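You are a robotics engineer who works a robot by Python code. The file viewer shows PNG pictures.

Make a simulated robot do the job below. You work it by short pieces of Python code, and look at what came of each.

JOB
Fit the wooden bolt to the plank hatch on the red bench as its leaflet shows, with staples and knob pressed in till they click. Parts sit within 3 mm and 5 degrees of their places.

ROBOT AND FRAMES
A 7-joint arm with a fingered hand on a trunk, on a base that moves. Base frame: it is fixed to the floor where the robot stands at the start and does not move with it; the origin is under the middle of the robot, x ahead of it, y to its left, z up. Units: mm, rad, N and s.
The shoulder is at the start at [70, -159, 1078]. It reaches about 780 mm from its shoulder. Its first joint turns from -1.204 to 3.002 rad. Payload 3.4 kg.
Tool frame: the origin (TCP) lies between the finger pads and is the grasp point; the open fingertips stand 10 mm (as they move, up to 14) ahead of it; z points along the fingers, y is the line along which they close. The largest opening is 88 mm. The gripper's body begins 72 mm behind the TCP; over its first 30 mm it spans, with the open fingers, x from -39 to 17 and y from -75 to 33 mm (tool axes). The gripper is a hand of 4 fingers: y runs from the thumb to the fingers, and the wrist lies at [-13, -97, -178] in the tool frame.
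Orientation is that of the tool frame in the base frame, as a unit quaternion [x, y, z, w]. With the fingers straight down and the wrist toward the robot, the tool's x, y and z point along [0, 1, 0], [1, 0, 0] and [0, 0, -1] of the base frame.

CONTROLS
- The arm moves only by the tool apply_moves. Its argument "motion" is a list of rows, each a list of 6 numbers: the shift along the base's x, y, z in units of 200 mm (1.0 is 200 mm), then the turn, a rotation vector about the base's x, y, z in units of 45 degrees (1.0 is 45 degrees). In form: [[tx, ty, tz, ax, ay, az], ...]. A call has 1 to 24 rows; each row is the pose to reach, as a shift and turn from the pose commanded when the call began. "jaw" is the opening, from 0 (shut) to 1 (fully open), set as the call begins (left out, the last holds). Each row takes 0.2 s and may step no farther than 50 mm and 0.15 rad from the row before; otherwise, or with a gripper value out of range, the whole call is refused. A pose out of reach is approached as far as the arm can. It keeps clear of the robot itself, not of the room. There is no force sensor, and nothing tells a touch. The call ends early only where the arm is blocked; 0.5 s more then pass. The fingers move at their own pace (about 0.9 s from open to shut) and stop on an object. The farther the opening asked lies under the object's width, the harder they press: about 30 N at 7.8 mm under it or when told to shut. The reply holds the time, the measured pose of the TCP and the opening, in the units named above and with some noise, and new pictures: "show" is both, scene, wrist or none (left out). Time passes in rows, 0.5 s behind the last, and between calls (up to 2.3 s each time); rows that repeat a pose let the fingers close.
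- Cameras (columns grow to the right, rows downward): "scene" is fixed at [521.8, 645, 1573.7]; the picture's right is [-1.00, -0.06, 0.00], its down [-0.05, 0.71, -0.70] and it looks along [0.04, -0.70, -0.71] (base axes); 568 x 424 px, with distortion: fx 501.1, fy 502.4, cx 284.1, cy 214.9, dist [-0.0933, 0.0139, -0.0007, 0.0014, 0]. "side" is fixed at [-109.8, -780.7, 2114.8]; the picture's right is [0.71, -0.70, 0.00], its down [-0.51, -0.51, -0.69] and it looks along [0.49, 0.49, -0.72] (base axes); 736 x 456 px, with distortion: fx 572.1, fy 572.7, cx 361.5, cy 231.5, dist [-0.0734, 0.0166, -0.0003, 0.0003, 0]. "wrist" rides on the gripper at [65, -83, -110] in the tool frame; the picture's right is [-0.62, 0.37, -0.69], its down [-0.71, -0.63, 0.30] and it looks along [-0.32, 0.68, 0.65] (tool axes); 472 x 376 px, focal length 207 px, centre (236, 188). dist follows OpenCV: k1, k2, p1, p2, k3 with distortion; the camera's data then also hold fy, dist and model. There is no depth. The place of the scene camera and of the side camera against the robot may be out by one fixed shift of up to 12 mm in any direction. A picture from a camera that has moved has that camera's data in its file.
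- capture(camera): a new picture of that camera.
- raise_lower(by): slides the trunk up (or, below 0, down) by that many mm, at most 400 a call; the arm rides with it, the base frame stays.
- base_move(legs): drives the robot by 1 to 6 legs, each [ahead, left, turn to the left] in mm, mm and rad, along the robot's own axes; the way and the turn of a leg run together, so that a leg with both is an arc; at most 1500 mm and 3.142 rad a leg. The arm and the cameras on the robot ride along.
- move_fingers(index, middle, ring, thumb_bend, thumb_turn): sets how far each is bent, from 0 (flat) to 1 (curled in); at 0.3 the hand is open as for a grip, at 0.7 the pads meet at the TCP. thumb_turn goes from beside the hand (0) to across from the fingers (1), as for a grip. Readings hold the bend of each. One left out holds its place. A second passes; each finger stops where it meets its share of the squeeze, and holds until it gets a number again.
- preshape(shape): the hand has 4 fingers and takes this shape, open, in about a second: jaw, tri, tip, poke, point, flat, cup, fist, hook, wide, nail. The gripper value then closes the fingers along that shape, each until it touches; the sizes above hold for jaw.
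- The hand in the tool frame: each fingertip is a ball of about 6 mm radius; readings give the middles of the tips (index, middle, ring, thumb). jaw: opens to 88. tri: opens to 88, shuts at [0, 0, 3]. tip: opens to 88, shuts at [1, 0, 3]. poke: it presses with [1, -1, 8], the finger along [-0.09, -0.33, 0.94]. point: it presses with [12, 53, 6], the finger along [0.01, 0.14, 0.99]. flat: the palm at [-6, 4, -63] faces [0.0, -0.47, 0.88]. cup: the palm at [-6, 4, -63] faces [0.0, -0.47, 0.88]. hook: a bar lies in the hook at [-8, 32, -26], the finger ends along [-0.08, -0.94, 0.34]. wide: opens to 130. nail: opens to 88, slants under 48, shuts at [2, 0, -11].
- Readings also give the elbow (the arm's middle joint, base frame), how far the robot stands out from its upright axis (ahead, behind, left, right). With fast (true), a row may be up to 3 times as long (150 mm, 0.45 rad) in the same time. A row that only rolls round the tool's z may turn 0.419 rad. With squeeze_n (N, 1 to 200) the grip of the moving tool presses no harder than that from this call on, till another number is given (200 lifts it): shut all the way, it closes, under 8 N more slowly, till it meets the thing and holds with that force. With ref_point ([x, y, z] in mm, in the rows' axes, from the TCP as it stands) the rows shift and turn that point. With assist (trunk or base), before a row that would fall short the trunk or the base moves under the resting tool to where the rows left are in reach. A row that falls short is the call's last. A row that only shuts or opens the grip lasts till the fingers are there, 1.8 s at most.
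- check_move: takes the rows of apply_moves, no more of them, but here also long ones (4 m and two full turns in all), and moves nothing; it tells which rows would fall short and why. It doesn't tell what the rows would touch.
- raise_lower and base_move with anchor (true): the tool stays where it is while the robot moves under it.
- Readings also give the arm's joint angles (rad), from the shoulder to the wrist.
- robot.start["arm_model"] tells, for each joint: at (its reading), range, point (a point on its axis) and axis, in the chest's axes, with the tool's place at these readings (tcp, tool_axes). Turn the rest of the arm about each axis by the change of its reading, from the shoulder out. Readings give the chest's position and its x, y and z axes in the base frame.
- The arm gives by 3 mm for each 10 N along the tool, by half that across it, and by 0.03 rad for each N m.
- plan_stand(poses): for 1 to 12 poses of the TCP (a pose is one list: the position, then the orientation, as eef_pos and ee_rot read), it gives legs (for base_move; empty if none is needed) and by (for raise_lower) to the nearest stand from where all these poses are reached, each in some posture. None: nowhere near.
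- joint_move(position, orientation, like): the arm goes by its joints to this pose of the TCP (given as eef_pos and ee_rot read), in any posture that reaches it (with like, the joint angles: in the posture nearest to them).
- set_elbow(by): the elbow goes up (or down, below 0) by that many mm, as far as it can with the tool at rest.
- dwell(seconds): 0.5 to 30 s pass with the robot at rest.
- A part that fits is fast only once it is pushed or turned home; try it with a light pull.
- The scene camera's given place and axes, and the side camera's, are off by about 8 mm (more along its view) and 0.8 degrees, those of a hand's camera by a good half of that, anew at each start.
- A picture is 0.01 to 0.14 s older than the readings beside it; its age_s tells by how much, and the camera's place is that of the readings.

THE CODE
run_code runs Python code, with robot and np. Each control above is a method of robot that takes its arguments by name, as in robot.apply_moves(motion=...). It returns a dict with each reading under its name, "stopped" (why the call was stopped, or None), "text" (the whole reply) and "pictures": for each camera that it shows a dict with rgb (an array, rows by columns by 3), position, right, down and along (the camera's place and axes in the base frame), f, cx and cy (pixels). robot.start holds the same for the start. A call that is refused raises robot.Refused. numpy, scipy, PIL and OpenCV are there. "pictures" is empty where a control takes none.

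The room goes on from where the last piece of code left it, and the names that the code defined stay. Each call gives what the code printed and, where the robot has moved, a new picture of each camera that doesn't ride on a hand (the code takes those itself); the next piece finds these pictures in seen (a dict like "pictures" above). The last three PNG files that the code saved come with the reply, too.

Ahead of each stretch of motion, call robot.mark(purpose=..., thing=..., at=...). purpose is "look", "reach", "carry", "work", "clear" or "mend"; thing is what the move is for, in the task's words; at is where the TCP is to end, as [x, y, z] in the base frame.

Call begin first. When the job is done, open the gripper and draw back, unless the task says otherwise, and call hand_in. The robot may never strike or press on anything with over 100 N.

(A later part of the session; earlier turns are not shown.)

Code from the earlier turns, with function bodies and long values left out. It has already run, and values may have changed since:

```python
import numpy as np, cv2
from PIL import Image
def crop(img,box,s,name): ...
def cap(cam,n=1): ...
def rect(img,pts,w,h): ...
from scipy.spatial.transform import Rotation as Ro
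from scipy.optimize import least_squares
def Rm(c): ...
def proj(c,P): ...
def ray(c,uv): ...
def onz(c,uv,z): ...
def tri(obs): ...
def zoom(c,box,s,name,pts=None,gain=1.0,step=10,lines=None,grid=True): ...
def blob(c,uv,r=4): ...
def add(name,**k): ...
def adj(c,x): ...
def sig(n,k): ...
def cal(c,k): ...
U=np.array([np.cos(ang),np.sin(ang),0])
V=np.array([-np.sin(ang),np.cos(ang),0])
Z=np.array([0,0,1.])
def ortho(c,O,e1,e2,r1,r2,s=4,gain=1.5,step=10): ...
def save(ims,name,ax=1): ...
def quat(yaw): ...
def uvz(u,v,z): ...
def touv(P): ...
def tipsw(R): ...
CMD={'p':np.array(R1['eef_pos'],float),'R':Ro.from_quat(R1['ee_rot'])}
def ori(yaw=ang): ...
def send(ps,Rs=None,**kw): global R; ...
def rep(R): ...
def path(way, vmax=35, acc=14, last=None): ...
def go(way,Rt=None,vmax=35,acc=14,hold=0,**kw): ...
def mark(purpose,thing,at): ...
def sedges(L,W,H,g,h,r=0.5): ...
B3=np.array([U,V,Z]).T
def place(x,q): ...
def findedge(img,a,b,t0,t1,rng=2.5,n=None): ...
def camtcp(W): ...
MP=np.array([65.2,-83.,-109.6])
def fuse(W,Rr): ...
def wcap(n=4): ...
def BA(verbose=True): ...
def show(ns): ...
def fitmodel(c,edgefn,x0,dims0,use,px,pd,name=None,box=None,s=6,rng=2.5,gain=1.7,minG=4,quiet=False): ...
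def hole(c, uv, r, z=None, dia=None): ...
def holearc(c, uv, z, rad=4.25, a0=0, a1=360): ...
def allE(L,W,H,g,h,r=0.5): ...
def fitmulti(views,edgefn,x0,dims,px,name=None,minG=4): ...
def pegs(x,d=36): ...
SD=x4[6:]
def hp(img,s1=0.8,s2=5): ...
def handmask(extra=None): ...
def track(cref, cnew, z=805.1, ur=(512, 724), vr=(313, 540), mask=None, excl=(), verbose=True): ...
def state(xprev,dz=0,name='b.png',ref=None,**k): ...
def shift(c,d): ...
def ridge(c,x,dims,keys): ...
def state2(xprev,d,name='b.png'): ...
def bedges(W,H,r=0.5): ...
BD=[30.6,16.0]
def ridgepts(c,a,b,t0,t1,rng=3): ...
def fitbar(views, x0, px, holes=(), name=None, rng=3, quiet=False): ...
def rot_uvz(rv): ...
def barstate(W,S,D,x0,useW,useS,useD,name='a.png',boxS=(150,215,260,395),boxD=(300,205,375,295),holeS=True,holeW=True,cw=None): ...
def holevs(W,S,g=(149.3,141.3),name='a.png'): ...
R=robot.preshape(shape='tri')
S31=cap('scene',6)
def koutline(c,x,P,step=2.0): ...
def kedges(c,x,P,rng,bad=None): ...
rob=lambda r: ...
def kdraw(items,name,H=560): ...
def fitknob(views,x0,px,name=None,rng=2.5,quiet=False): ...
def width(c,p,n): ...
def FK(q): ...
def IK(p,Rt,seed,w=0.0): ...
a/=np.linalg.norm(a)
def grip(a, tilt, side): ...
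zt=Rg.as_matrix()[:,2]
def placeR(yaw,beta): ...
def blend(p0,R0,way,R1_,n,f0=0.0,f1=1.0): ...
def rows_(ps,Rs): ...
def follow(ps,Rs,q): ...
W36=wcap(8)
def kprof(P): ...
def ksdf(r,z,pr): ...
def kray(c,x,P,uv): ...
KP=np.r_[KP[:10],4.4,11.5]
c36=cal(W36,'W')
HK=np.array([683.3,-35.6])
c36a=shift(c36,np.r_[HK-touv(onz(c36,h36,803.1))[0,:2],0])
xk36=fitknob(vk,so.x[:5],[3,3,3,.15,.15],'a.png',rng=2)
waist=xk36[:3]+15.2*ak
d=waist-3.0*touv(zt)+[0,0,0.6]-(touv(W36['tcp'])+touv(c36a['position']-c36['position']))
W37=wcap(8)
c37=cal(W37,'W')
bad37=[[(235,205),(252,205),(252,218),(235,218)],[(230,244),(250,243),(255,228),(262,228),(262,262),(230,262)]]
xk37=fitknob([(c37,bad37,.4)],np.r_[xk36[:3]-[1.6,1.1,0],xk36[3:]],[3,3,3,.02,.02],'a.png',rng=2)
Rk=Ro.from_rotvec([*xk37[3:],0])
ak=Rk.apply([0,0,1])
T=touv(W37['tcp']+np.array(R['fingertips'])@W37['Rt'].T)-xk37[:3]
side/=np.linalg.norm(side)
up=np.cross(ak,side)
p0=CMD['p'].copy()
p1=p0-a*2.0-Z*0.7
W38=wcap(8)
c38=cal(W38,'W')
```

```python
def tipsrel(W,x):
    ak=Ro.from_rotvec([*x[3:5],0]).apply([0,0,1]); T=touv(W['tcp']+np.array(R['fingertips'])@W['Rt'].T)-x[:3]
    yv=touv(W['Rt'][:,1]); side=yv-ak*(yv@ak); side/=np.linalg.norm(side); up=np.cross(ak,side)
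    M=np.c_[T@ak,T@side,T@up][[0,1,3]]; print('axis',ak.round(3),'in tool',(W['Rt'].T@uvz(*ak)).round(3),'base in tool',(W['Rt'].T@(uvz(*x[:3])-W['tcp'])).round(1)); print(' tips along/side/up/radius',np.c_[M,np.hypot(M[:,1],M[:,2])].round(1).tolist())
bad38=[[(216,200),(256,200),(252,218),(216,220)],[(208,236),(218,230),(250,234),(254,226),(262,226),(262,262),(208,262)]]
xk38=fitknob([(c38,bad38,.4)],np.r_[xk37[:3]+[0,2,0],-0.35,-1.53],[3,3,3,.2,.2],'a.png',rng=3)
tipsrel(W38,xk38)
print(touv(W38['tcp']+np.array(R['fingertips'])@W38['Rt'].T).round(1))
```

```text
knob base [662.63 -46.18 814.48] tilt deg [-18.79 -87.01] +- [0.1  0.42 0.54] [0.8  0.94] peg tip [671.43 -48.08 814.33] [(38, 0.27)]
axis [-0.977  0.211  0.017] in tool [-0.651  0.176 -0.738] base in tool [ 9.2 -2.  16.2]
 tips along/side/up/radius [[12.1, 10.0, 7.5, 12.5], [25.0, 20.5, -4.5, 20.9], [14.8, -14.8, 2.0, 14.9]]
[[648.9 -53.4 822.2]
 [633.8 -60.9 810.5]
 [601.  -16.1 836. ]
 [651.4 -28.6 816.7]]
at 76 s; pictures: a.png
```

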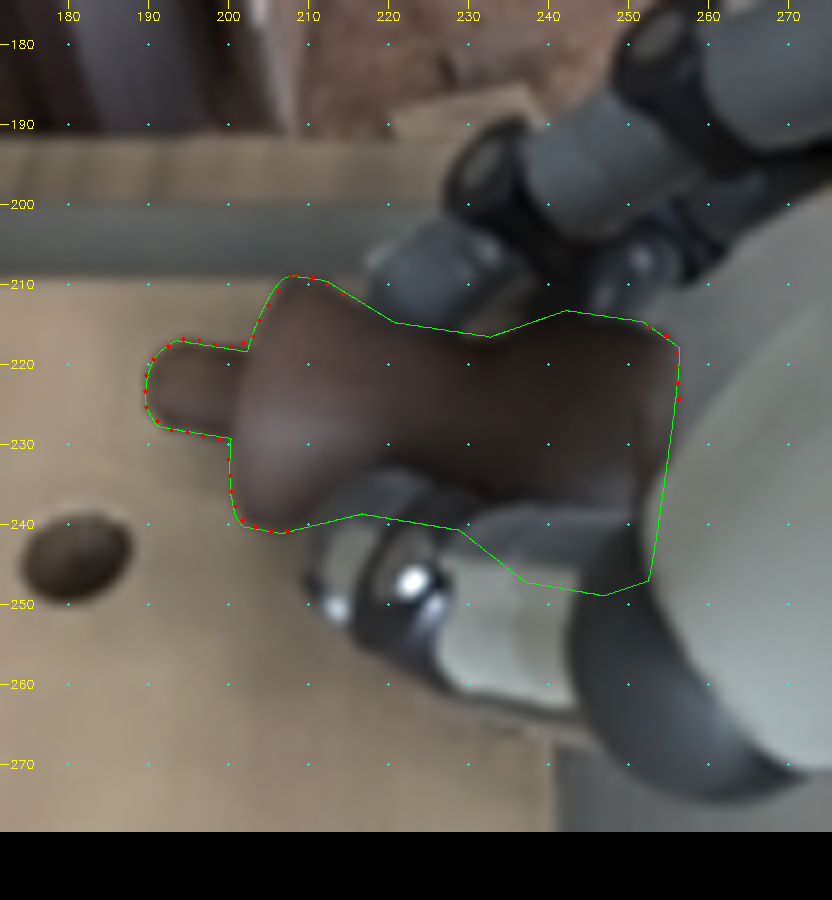

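```python
p0=CMD['p'].copy()
send([p0+Z*d for d in (1.5,3,4.5,4.5,4.5)])
W39=wcap(8); c39=cal(W39,'W')
xk39=fitknob([(c39,bad38,.4)],np.r_[xk38[:3]+[2,0,2],xk38[3:]],[3,3,3,.2,.2],'a.png',rng=3)
tipsrel(W39,xk39)
zoom(W39,(160,160,300,290),7,'b.png',gain=1.8)
```

```text
t 77.5 stop None cmd [649.6 -40.3 820.6] meas [649.6 -40.1 820. ] rot uvz deg [  30.98  -46.29 -104.48] open 15.7 bend [0.66, 0.59, 1.0, 0.62, 1.0] tips [[7.3, 8.7, 4.0], [-7.4, 18.1, 3.6], [-21.8, -4.8, -51.4], [-0.3, -15.8, 2.8]]
knob base [667.33 -44.29 815.58] tilt deg [-19.62 -90.92] +- [0.21 0.53 0.76] [1.83 1.06] peg tip [676.11 -46.19 816.05] [(29, 0.37)]
axis [-0.976  0.211 -0.053] in tool [-0.701  0.169 -0.692] base in tool [ 9.2 -2.8 16.8]
 tips along/side/up/radius [[12.1, 9.6, 7.8, 12.3], [24.3, 17.0, -2.3, 17.2], [14.1, -15.6, 3.3, 16.0]]
at 78 s; pictures: scene, side, a.png, b.png
```

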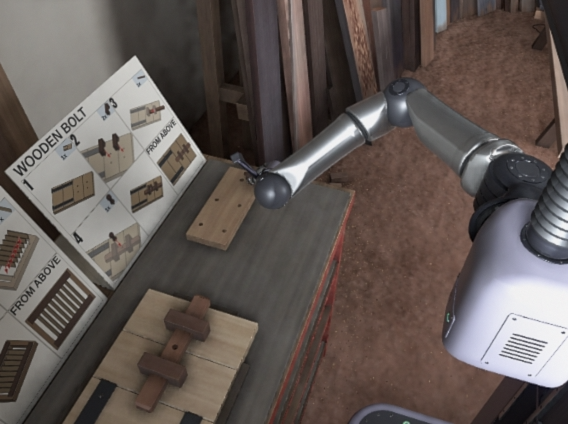

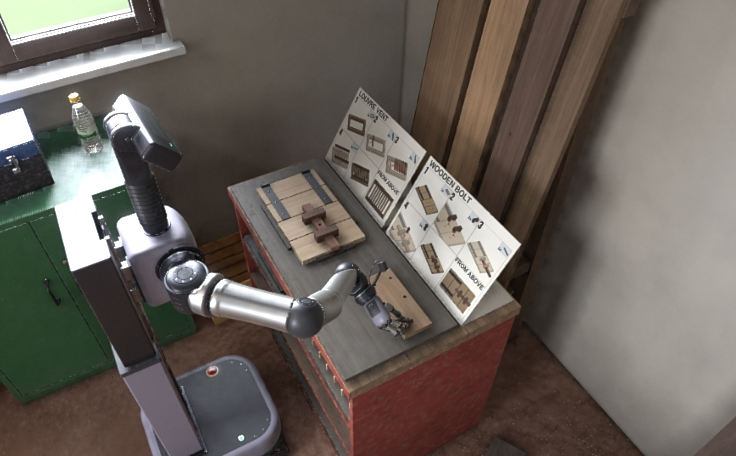

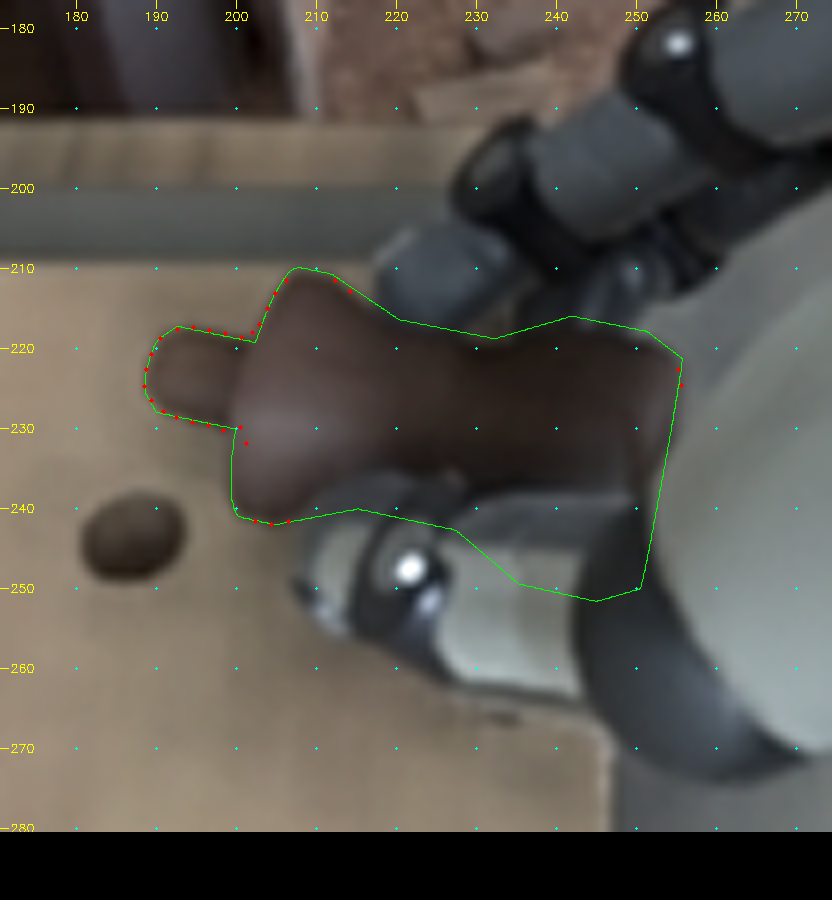

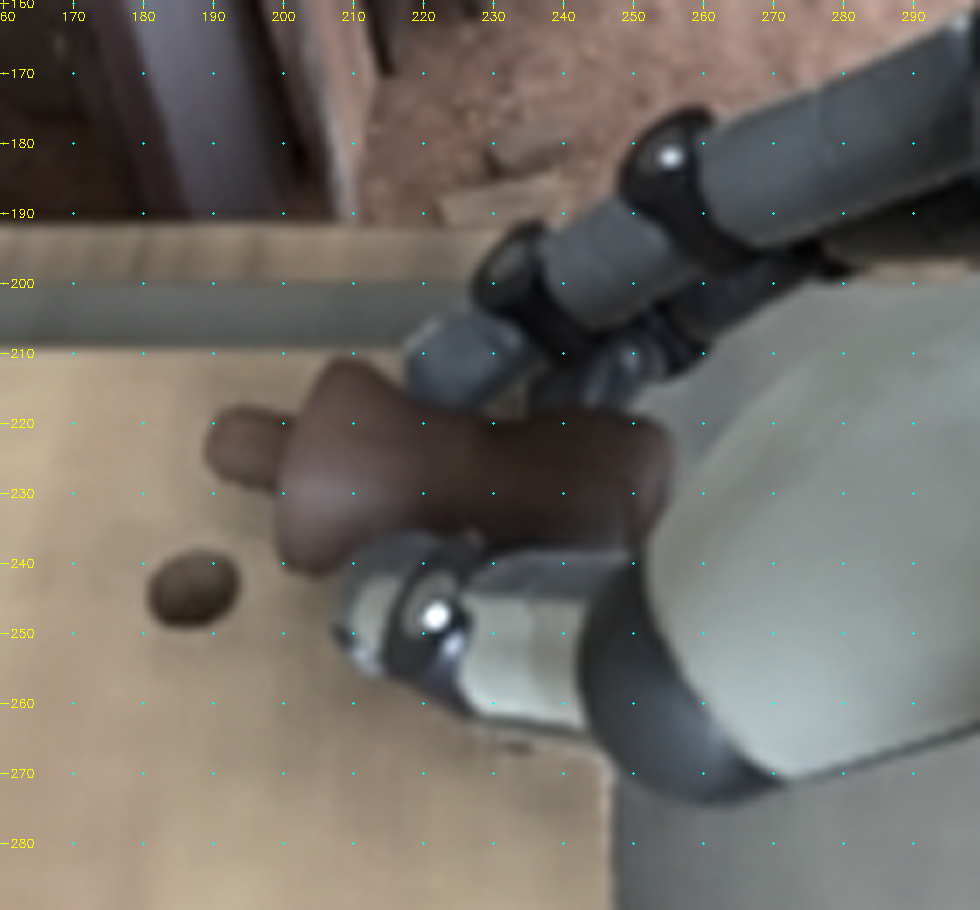

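```python
p0=CMD['p'].copy()
send([p0+uvz(*w) for w in ((0.5,0.5,2.5),(2,3,6),(5,9,11),(7,14,15),(8,16,17))])
W40=wcap(8); c40=cal(W40,'W'); D40=cap('side',8); S40=cap('scene',8)
def kpred(Wold,xold,Wnew):
    Rr=Wnew['Rt']@Wold['Rt'].T; b=touv(Wnew['tcp']+Rr@(uvz(*xold[:3])-Wold['tcp'])); ax=touv(Rr@uvz(*Ro.from_rotvec([*xold[3:5],0]).apply([0,0,1])))
    rv=np.cross([0,0,1],ax); rv=rv/np.linalg.norm(rv)*np.arccos(ax[2]); return np.r_[b,rv[:2]]
xk40=fitknob([(c40,bad38,.4)],kpred(W39,xk39,W40),[3,3,3,.2,.2],'a.png',rng=3)
tipsrel(W40,xk40)
zoom(W40,(160,160,300,290),7,'b.png',gain=1.8)
zoom(D40,(375,290,425,340),16,'c.png',gain=1.5,lines=[(p,q) for p,q in zip(koutline(cal(D40,'D'),xk40,KP)[2][::6],np.roll(koutline(cal(D40,'D'),xk40,KP)[2][::6],1,0))])
```

```text
t 78.9 stop None cmd [657.6 -24.3 837.6] meas [657.  -22.8 837.2] rot uvz deg [  30.98  -46.29 -104.48] open 15.5 bend [0.66, 0.59, 0.99, 0.62, 1.0] tips [[8.5, 9.0, 4.5], [-7.4, 18.1, 3.6], [-21.8, -4.8, -51.4], [-0.3, -15.8, 2.8]]
knob base [675.51 -27.06 833.64] tilt deg [-20.85 -89.14] +- [0.12 0.43 0.55] [0.81 0.73] peg tip [684.27 -29.11 833.88] [(36, 0.33)]
axis [-0.973  0.228 -0.027] in tool [-0.685  0.153 -0.712] base in tool [ 9.9 -3.5 16.1]
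 tips along/side/up/radius [[11.1, 10.9, 7.0, 13.0], [24.0, 18.1, -3.8, 18.5], [14.6, -14.7, 1.9, 14.8]]
at 79 s; pictures: scene, side, a.png, b.png, c.png
```

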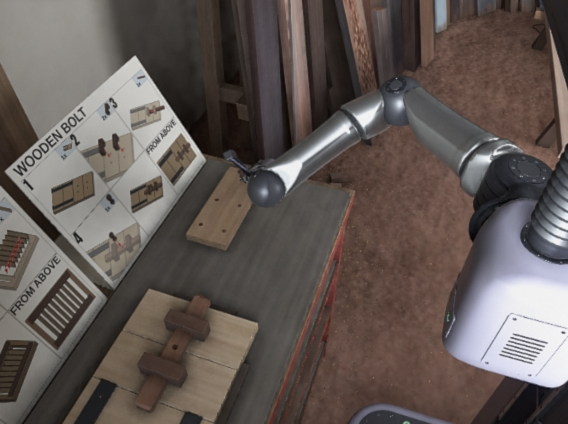

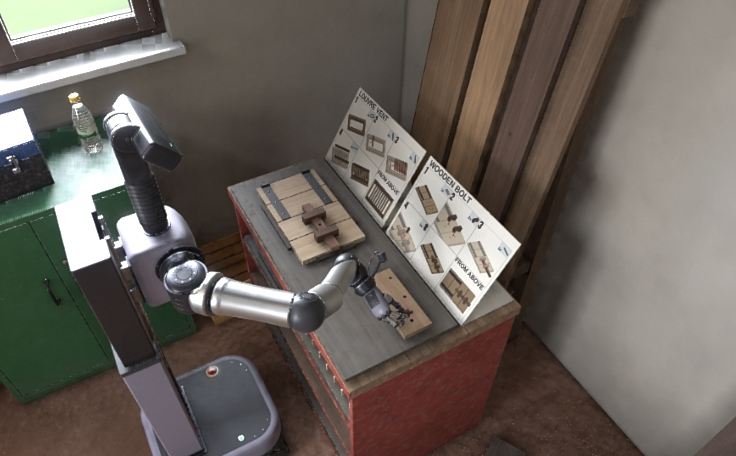

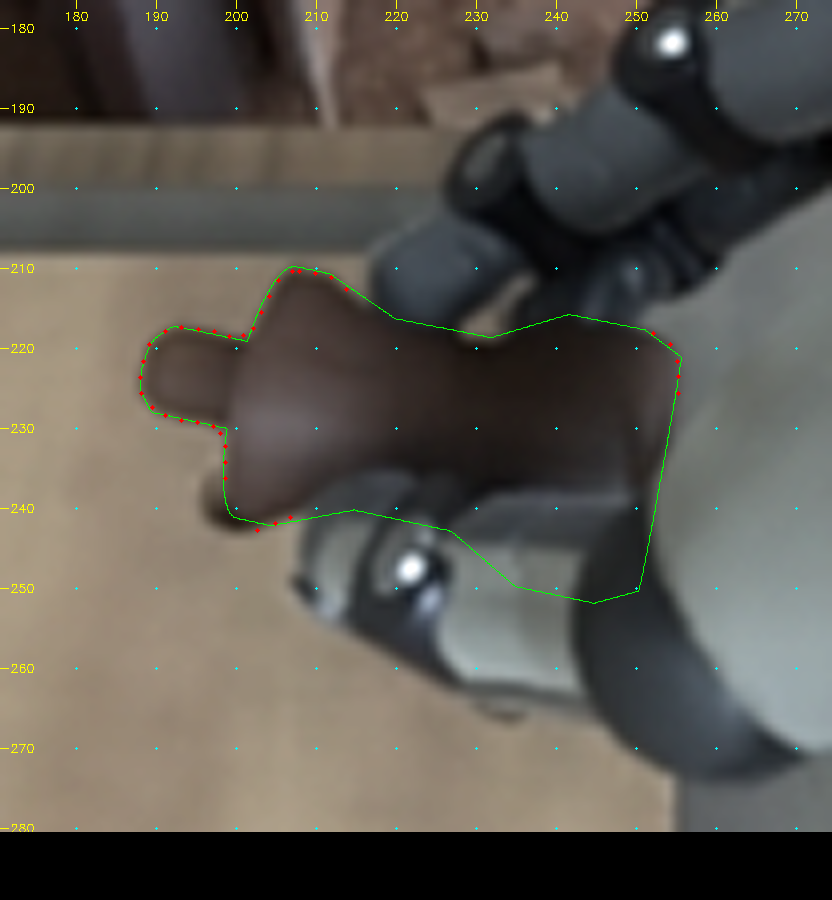

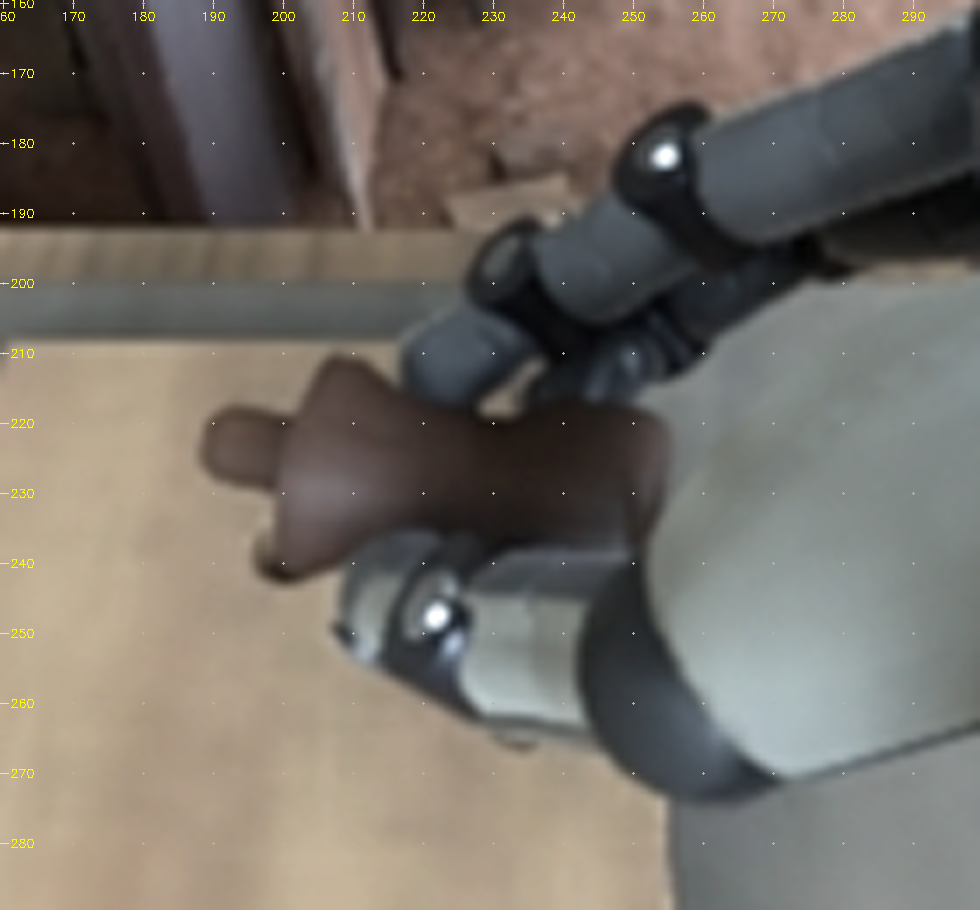

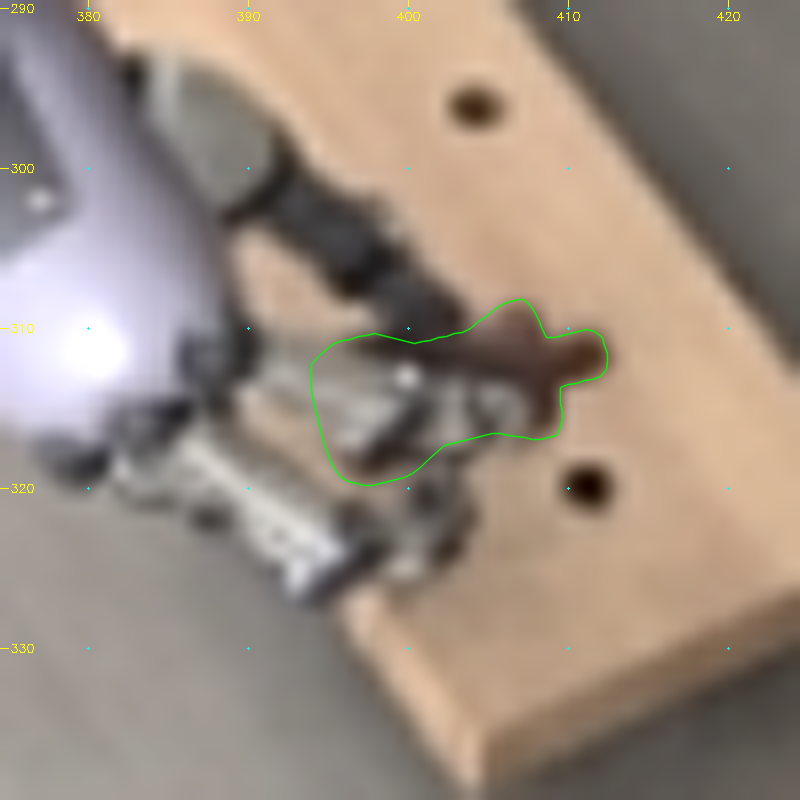

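```python
axT=W40['Rt'].T@uvz(*Ro.from_rotvec([*xk40[3:5],0]).apply([0,0,1])); bT=W40['Rt'].T@(uvz(*xk40[:3])-W40['tcp'])
def upright(R0,axT):
    w=R0.apply(axT); rv=np.cross(w,Z); return Ro.from_rotvec(rv/np.linalg.norm(rv)*np.arccos(w@Z))*R0
qn=np.array(R['joint angles']); Rch=np.array(R['chest axes']).T; pch=np.array(R['chest position'])
for yaw in (15,25,35,45):
    Rp=upright(placeR(yaw,44),axT); tH=uvz(619.3,409.6,821.3+24)-Rp.apply(bT)
    ps,Rs=blend(CMD['p'],CMD['R'],[uvz(660,30,905),np.r_[tH[:2],915],tH+Z*14],Rp,24,0.0,0.95)
    o=follow(ps+[tH-Z*30],Rs+[Rp],qn)
    print(yaw,'step',round(max((Rs[i]*(Rs[i-1] if i else CMD['R']).inv()).magnitude() for i in range(24)),3),o[-1][0].round(2),round(max(e for q,e in o),2),'cam',touv(tH-Z*24+Rp.apply(MP)).round(),'elbow',touv(FK(o[-1][0])[2][3]).round(),'min cam z',min((p+r.apply(MP))[2] for p,r in zip(ps,Rs)).round(),robot.check_move(motion=rows_(ps[:-1]+[tH-Z*30],Rs))['text'][:150])
```

```text
15 step 0.118 [ 1.72 -0.31  0.97  1.28  0.94  1.53 -1.84] 0.0 cam [503. 510. 861.] elbow [ 417.  247. 1102.] min cam z 899.0 every row is in reach
fingertips at the last pose, as now bent (base frame): [[717.0, 235.0, 828.0], [724.0, 224.0, 841.0], [694.0, 253.0, 886.0], [69
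25 step 0.123 [ 1.78 -0.24  0.93  1.45  0.86  1.42 -1.83] 0.0 cam [487. 488. 861.] elbow [ 422.  228. 1119.] min cam z 899.0 every row is in reach
fingertips at the last pose, as now bent (base frame): [[716.0, 237.0, 828.0], [724.0, 227.0, 841.0], [690.0, 251.0, 886.0], [69
35 step 0.129 [ 1.85 -0.19  0.89  1.58  0.77  1.29 -1.81] 0.0 cam [476. 464. 861.] elbow [ 424.  212. 1137.] min cam z 899.0 every row is in reach
fingertips at the last pose, as now bent (base frame): [[714.0, 238.0, 828.0], [724.0, 231.0, 841.0], [686.0, 248.0, 886.0], [69
45 step 0.135 [ 1.92 -0.15  0.82  1.7   0.65  1.14 -1.77] 0.0 cam [468. 438. 861.] elbow [ 422.  199. 1156.] min cam z 899.0 every row is in reach
fingertips at the last pose, as now bent (base frame): [[712.0, 240.0, 828.0], [724.0, 234.0, 841.0], [683.0, 244.0, 886.0], [69
at 79 s; pictures: scene, side
```

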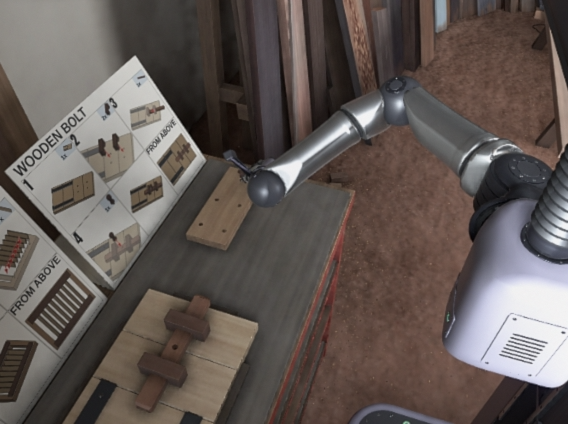

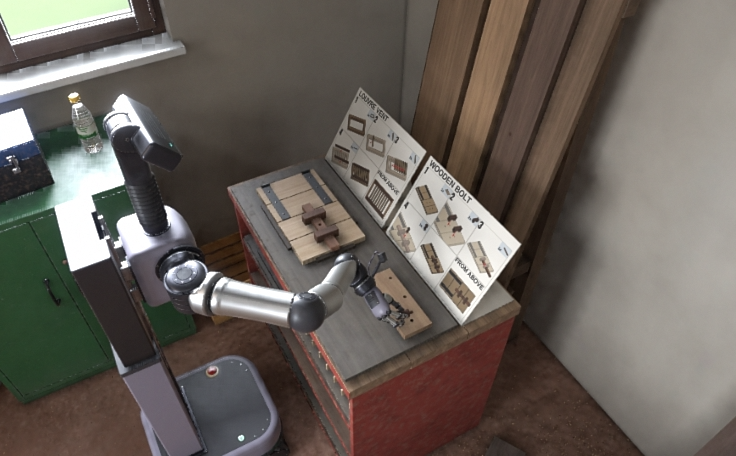

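```python
Rp=upright(placeR(30,44),axT); tH=uvz(619.3,409.6,821.3+26)-Rp.apply(bT)
ps,Rs=blend(CMD['p'],CMD['R'],[uvz(660,30,905),np.r_[tH[:2],915],tH-Z*1],Rp,24,0.0,0.92)
print(max((Rs[i]*(Rs[i-1] if i else CMD['R']).inv()).magnitude() for i in range(24)),max(np.linalg.norm(np.diff(ps,axis=0),axis=1)))
mark('carry','knob',tH-Z*26)
send(ps,Rs)
print(R['joint angles'])
W41=wcap(8); c41=cal(W41,'W'); D41=cap('side',8); S41=cap('scene',8)
zoom(W41,(90,120,330,330),5,'a.png',gain=1.6,pts=proj(c41,[uvz(619.3,409.6,821.3)]))
zoom(D41,(290,185,355,255),13,'b.png',gain=1.4)
zoom(S41,(120,290,240,410),8,'c.png',gain=1.5)
```

```text
0.13030969147626262 23.455662603872348
t 84.5 stop None cmd [617.8 413.4 865.1] meas [615.3 414.8 867. ] rot uvz deg [-40.38 -19.71  25.22] open 16.0 bend [0.65, 0.59, 0.99, 0.62, 1.0] tips [[8.5, 9.0, 4.5], [-7.4, 18.1, 3.6], [-21.8, -4.8, -51.4], [1.2, -15.5, 2.0]]
[1.911, -0.19, 0.962, 1.58, 0.878, 1.365, -1.847]
at 85 s; pictures: scene, side, a.png, b.png, c.png
```

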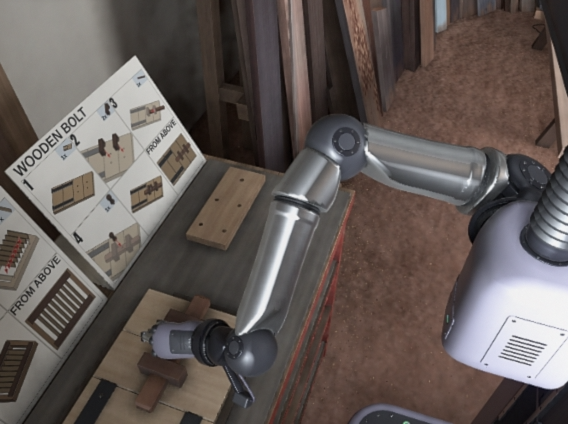

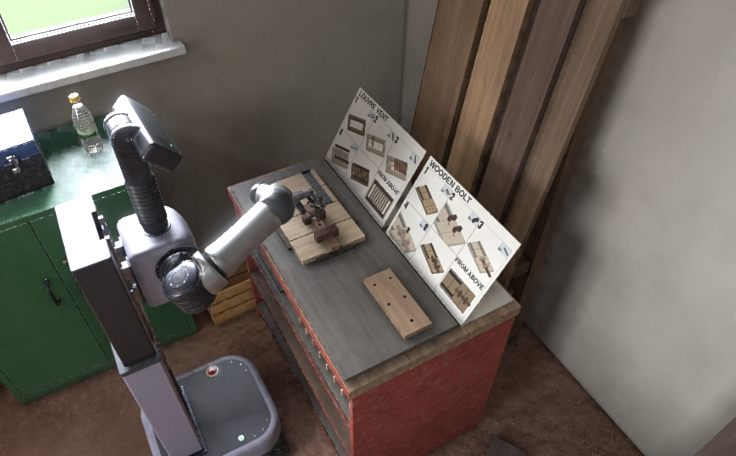

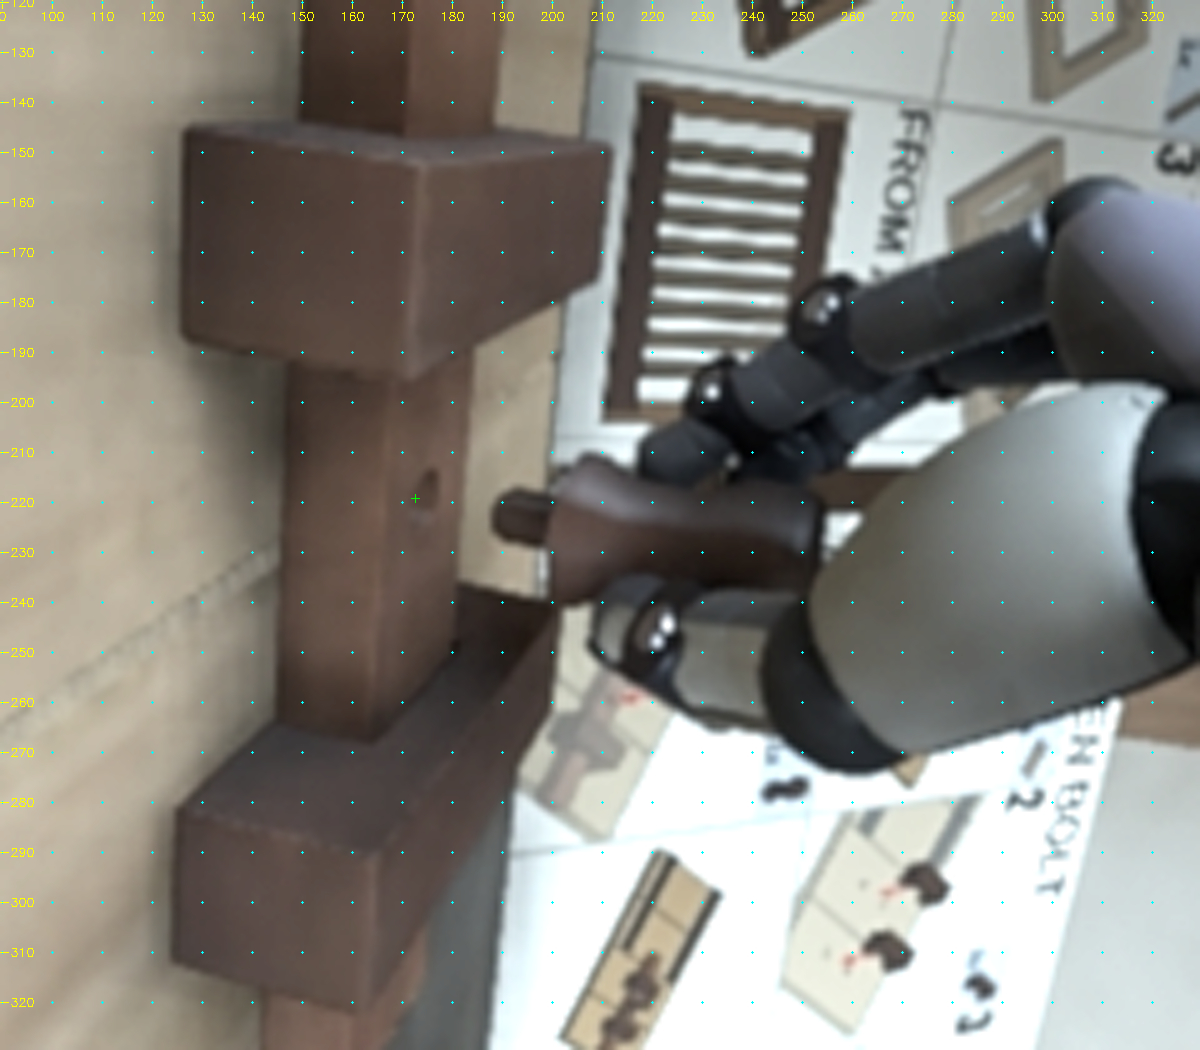

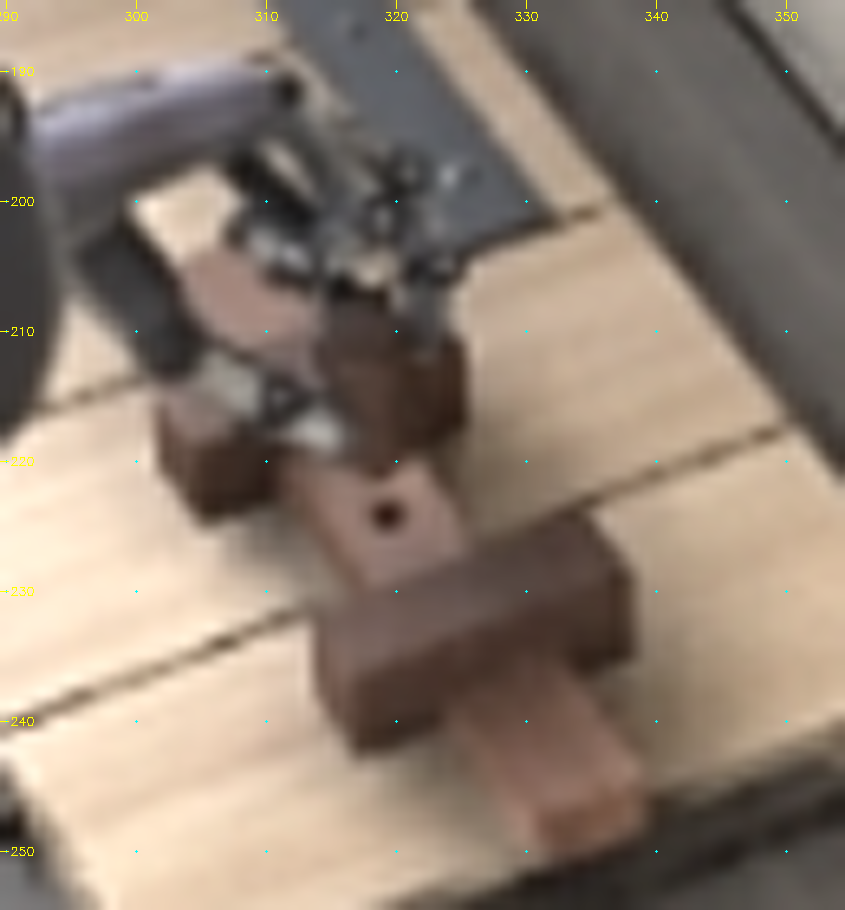

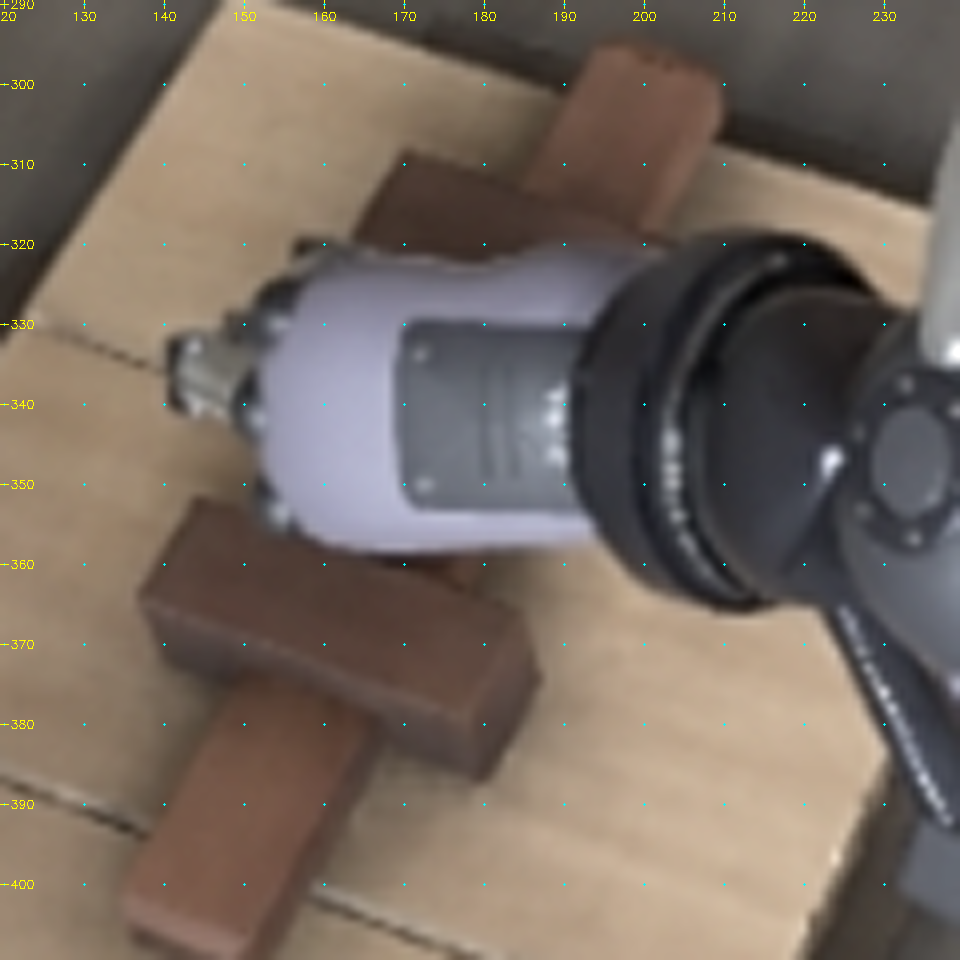

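```python
XI=np.r_[619.1,454.05,835.5,0,0,0]; XO=np.r_[619.0,364.35,835.5,0,0,0]; XB=np.r_[619.4,410,821.3,0,0,0]
SEa=allE(*SD); BE=bedges(*BD)
def seg(E,t0,t1): a_,b=np.array(E[0],float),np.array(E[1],float); return [a_+(b-a_)*t0,a_+(b-a_)*t1]
SEG=[place(XI,seg(SEa[k],*t)) for k,t in {'nbot':(0,1),'vnm':(0,1),'topm':(0,1),'far':(0,1),'near':(0,1),'f1':(0,1)}.items()]+[place(XO,seg(SEa[k],*t)) for k,t in {'nbot':(0,1),'vnm':(0,.9),'topm':(0.3,.8),'f1':(0,1),'vnp':(0,1)}.items()]
SEG+=[place(XB,seg(BE['tf'],.42,.6)),place(XB,seg(BE['bn'],.38,.62)),place(XB,seg(BE['tf'],.85,.98)),place(XB,seg(BE['bn'],.82,.95))]
def anchor(c,segs,name=None,box=(100,110,260,330),rng=4):
    img=c['rgb'].astype(float); x=np.zeros(6)
    for it in range(4):
        c2=adj(c,x); M=[]
        for i,s in enumerate(segs):
            a_,b=proj(c2,s); M+=[(i,p) for p,g in findedge(img,a_,b,0,1,rng if it<2 else 1.5) if g>3]
        def raw(x):
            c2=adj(c,x); ab=[proj(c2,s) for s in segs]; r=[]
            for i,p in M:
                a_,b=ab[i]; d=(b-a_)/np.linalg.norm(b-a_); r.append(d[0]*(p-a_)[1]-d[1]*(p-a_)[0])
            return np.array(r)
        so=least_squares(lambda x:np.r_[rob(raw(x)/.6),x[:3]/2,x[3:]/.005],x,x_scale=[1,1,1,.005,.005,.005]); x=so.x
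    c2=adj(c,x); r=raw(x); ii=np.array([m[0] for m in M])
    print('anchor shift',touv(c2['position']-c['position']).round(2),np.degrees(x[3:]).round(2),[round(float(r[ii==i].mean()),1) if (ii==i).any() else None for i in range(len(segs))])
    if name:
        im=zoom(c,box,5,None,gain=1.9,lines=[proj(c2,s) for s in segs],grid=False)
        for i,p in M: cv2.circle(im,tuple(np.int32(np.round((p-box[:2]+.5)*5-.5)).tolist()),2,(255,0,0),-1)
        Image.fromarray(im).save(name)
    return c2
c41a=anchor(c41,SEG,'a.png')
bad41=[[(216,200),(250,200),(250,220),(216,220)],[(204,238),(218,230),(250,234),(254,228),(262,228),(262,262),(204,262)]]
xk41=fitknob([(c41a,bad41,.4)],kpred(W40,xk40,W41)+np.r_[touv(c41a['position']-c41['position']),0,0],[3,3,3,.1,.1],'b.png',rng=3)
tipsrel(W41,xk41-np.r_[touv(c41a['position']-c41['position']),0,0])
cD=cal(D41,'D'); hD=blob(D41,(319.2,224.1),2); print('side hole',touv(onz(cD,hD,821.3)),'scene hole',touv(onz(cal(S31,'S'),blob(S31,(174.8,346.5),3),821.3)))
Image.fromarray(ortho(c41a,uvz(619.3,409.6,821.3),U,V,(-25,25),(-20,20),20,gain=2.6,step=5)).save('c.png')
```

```text
anchor shift [-0.19 -0.94 -0.44] [-0.47  0.48 -0.1 ] [1.0, -0.2, -0.2, -0.5, -1.0, -0.4, 0.5, -0.1, 0.3, 0.1, 0.0, 0.2, -0.6, 0.7, 0.0]
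knob base [617.35 411.33 845.72] tilt deg [-0.53  0.5 ] +- [0.59 0.28 0.16] [0.57 0.85] peg tip [617.27 411.25 836.72] [(38, 0.34)]
axis [0.009 0.009 1.   ] in tool [-0.68   0.166 -0.714] base in tool [11.7 -2.6 17.1]
 tips along/side/up/radius [[13.1, 9.6, 6.4, 11.5], [26.1, 16.6, -4.5, 17.2], [15.8, -15.7, 2.8, 16.0]]
side hole [[619.13092444 409.93628271 821.3       ]] scene hole [[619.51198302 410.38051629 821.3       ]]
at 85 s; pictures: a.png, b.png, c.png
```

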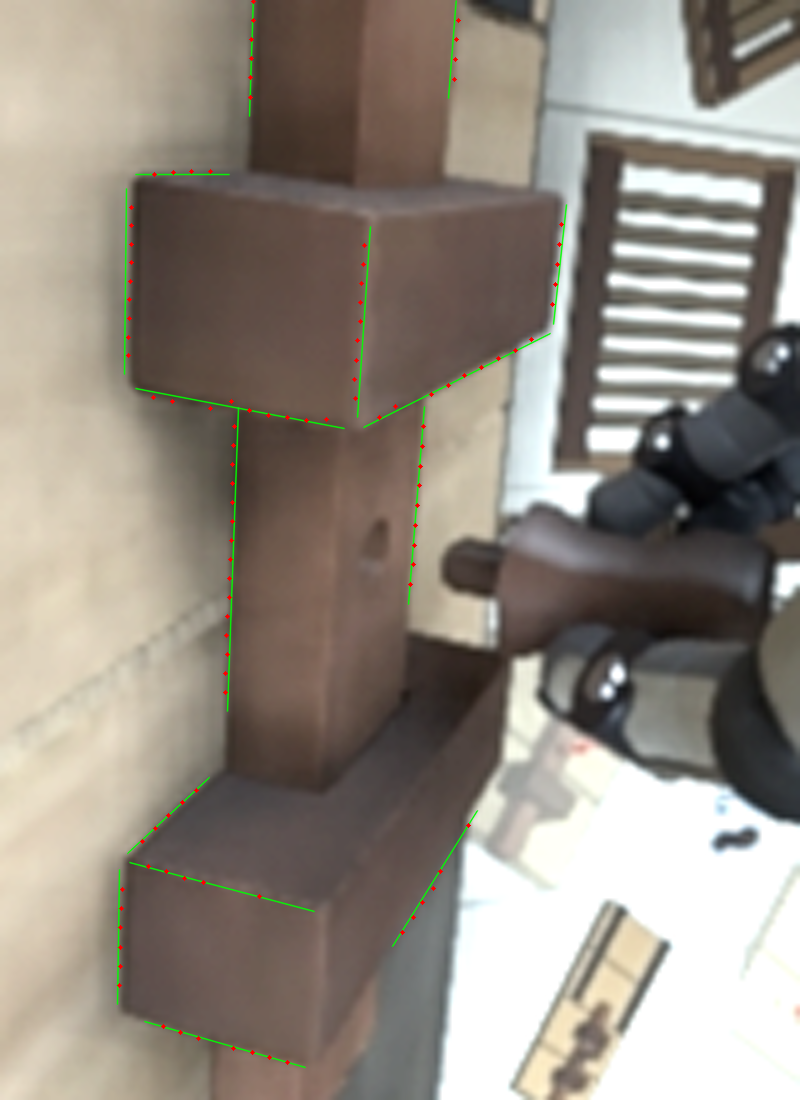

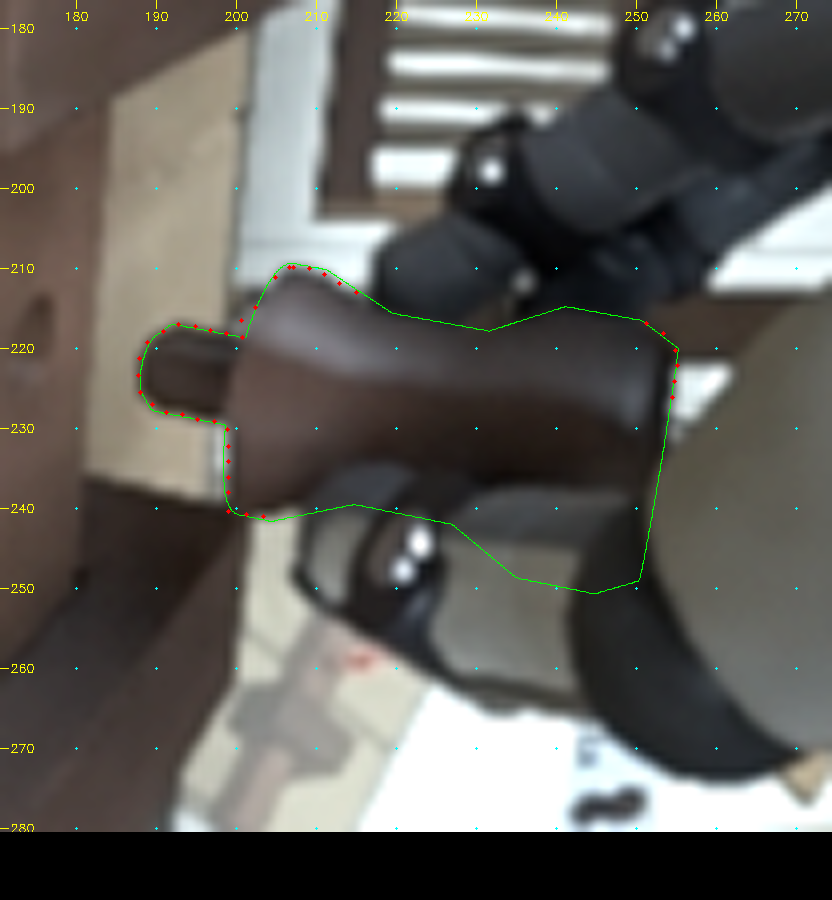

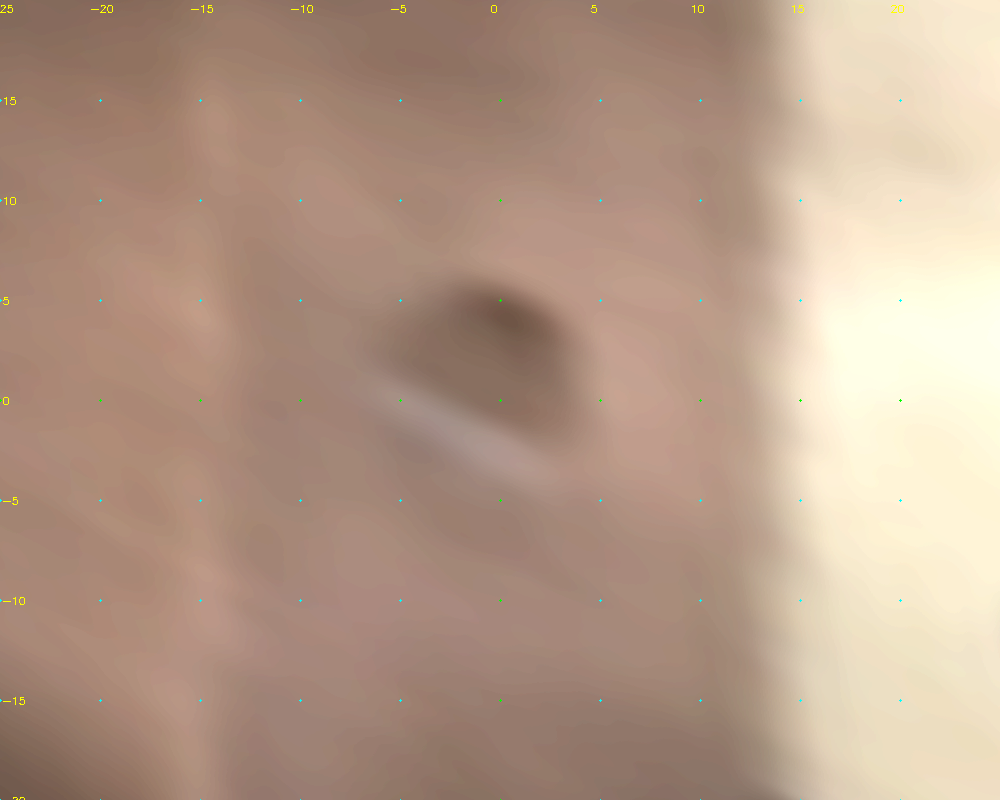

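```python
HB=np.array([619.3,410.1])
xk41u=fitknob([(c41,bad41,.4)],kpred(W40,xk40,W41),[3,3,3,.1,.1],None,rng=3); tipsrel(W41,xk41u)
p0=CMD['p'].copy(); d=np.r_[HB-xk41[:2],821.3+14.5-xk41[2]]; print(d)
send([p0+uvz(d[0]*f,d[1]*f,d[2]*g) for f,g in ((.5,.25),(.9,.55),(1,.85),(1,1))])
def kstate(xprev,dd,names=('a.png','b.png')):
    W=wcap(8); c=anchor(cal(W,'W'),SEG); D=cap('side',10)
    x=fitknob([(c,bad41,.4)],np.r_[xprev[:3]+dd,xprev[3:]],[3,3,3,.1,.1],None,rng=2.5)
    ct=koutline(c,x,KP)[2][::8]; t=np.linspace(0,2*np.pi,40); hc=np.c_[HB[0]+4.8*np.cos(t),HB[1]+4.8*np.sin(t),np.full(40,821.3)]@B3.T
    L=lambda q:list(zip(q,np.roll(q,1,0)))
    a1=zoom(c,(170,190,265,260),8,None,gain=2.0,grid=False); a2=zoom(c,(170,190,265,260),8,None,gain=2.0,grid=False,lines=L(ct)+L(proj(c,hc))); save([a1,a2],names[0])
    cD=cal(D,'D'); b1=zoom(D,(305,205,333,233),24,None,gain=1.7,grid=False); b2=zoom(D,(305,205,333,233),24,None,gain=1.7,grid=False,lines=L(koutline(cD,x,KP)[2][::4])+L(proj(cD,hc))); save([b1,b2],names[1])
    return W,c,D,x
W42,c42,D42,xk42=kstate(xk41,d)
```

```text
knob base [617.51 411.17 847.68] tilt deg [-0.94 -0.19] +- [0.54 0.26 0.16] [0.6  0.98] peg tip [617.54 411.03 838.68] [(38, 0.33)]
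axis [-0.003  0.016  1.   ] in tool [-0.672  0.16  -0.723] base in tool [ 9.9 -3.  16.6]
 tips along/side/up/radius [[11.7, 10.2, 7.2, 12.5], [24.4, 17.4, -3.8, 17.8], [14.5, -15.0, 3.6, 15.5]]
[ 1.9482407  -1.2314488  -9.92164455]
t 85.7 stop None cmd [619.8 412.2 855.1] meas [616.8 412.8 856.4] rot uvz deg [-40.38 -19.71  25.22] open 16.0 bend [0.65, 0.59, 0.99, 0.62, 1.0] tips [[8.5, 9.0, 4.5], [-7.4, 18.1, 3.6], [-21.8, -4.8, -51.4], [1.2, -15.5, 2.0]]
anchor shift [-0.71 -0.22  0.61] [-0.4   0.57  0.04] [0.9, -0.0, -0.7, 0.2, -0.7, 0.2, 0.6, -0.3, -0.1, 0.2, 0.1, 0.4, -0.5, 0.8, 0.0]
knob base [617.38 410.38 836.09] tilt deg [0.92 3.65] +- [0.46 0.23 0.16] [0.5 0.8] peg tip [616.81 410.53 827.11] [(38, 0.29)]
at 86 s; pictures: scene, side, a.png, b.png
```

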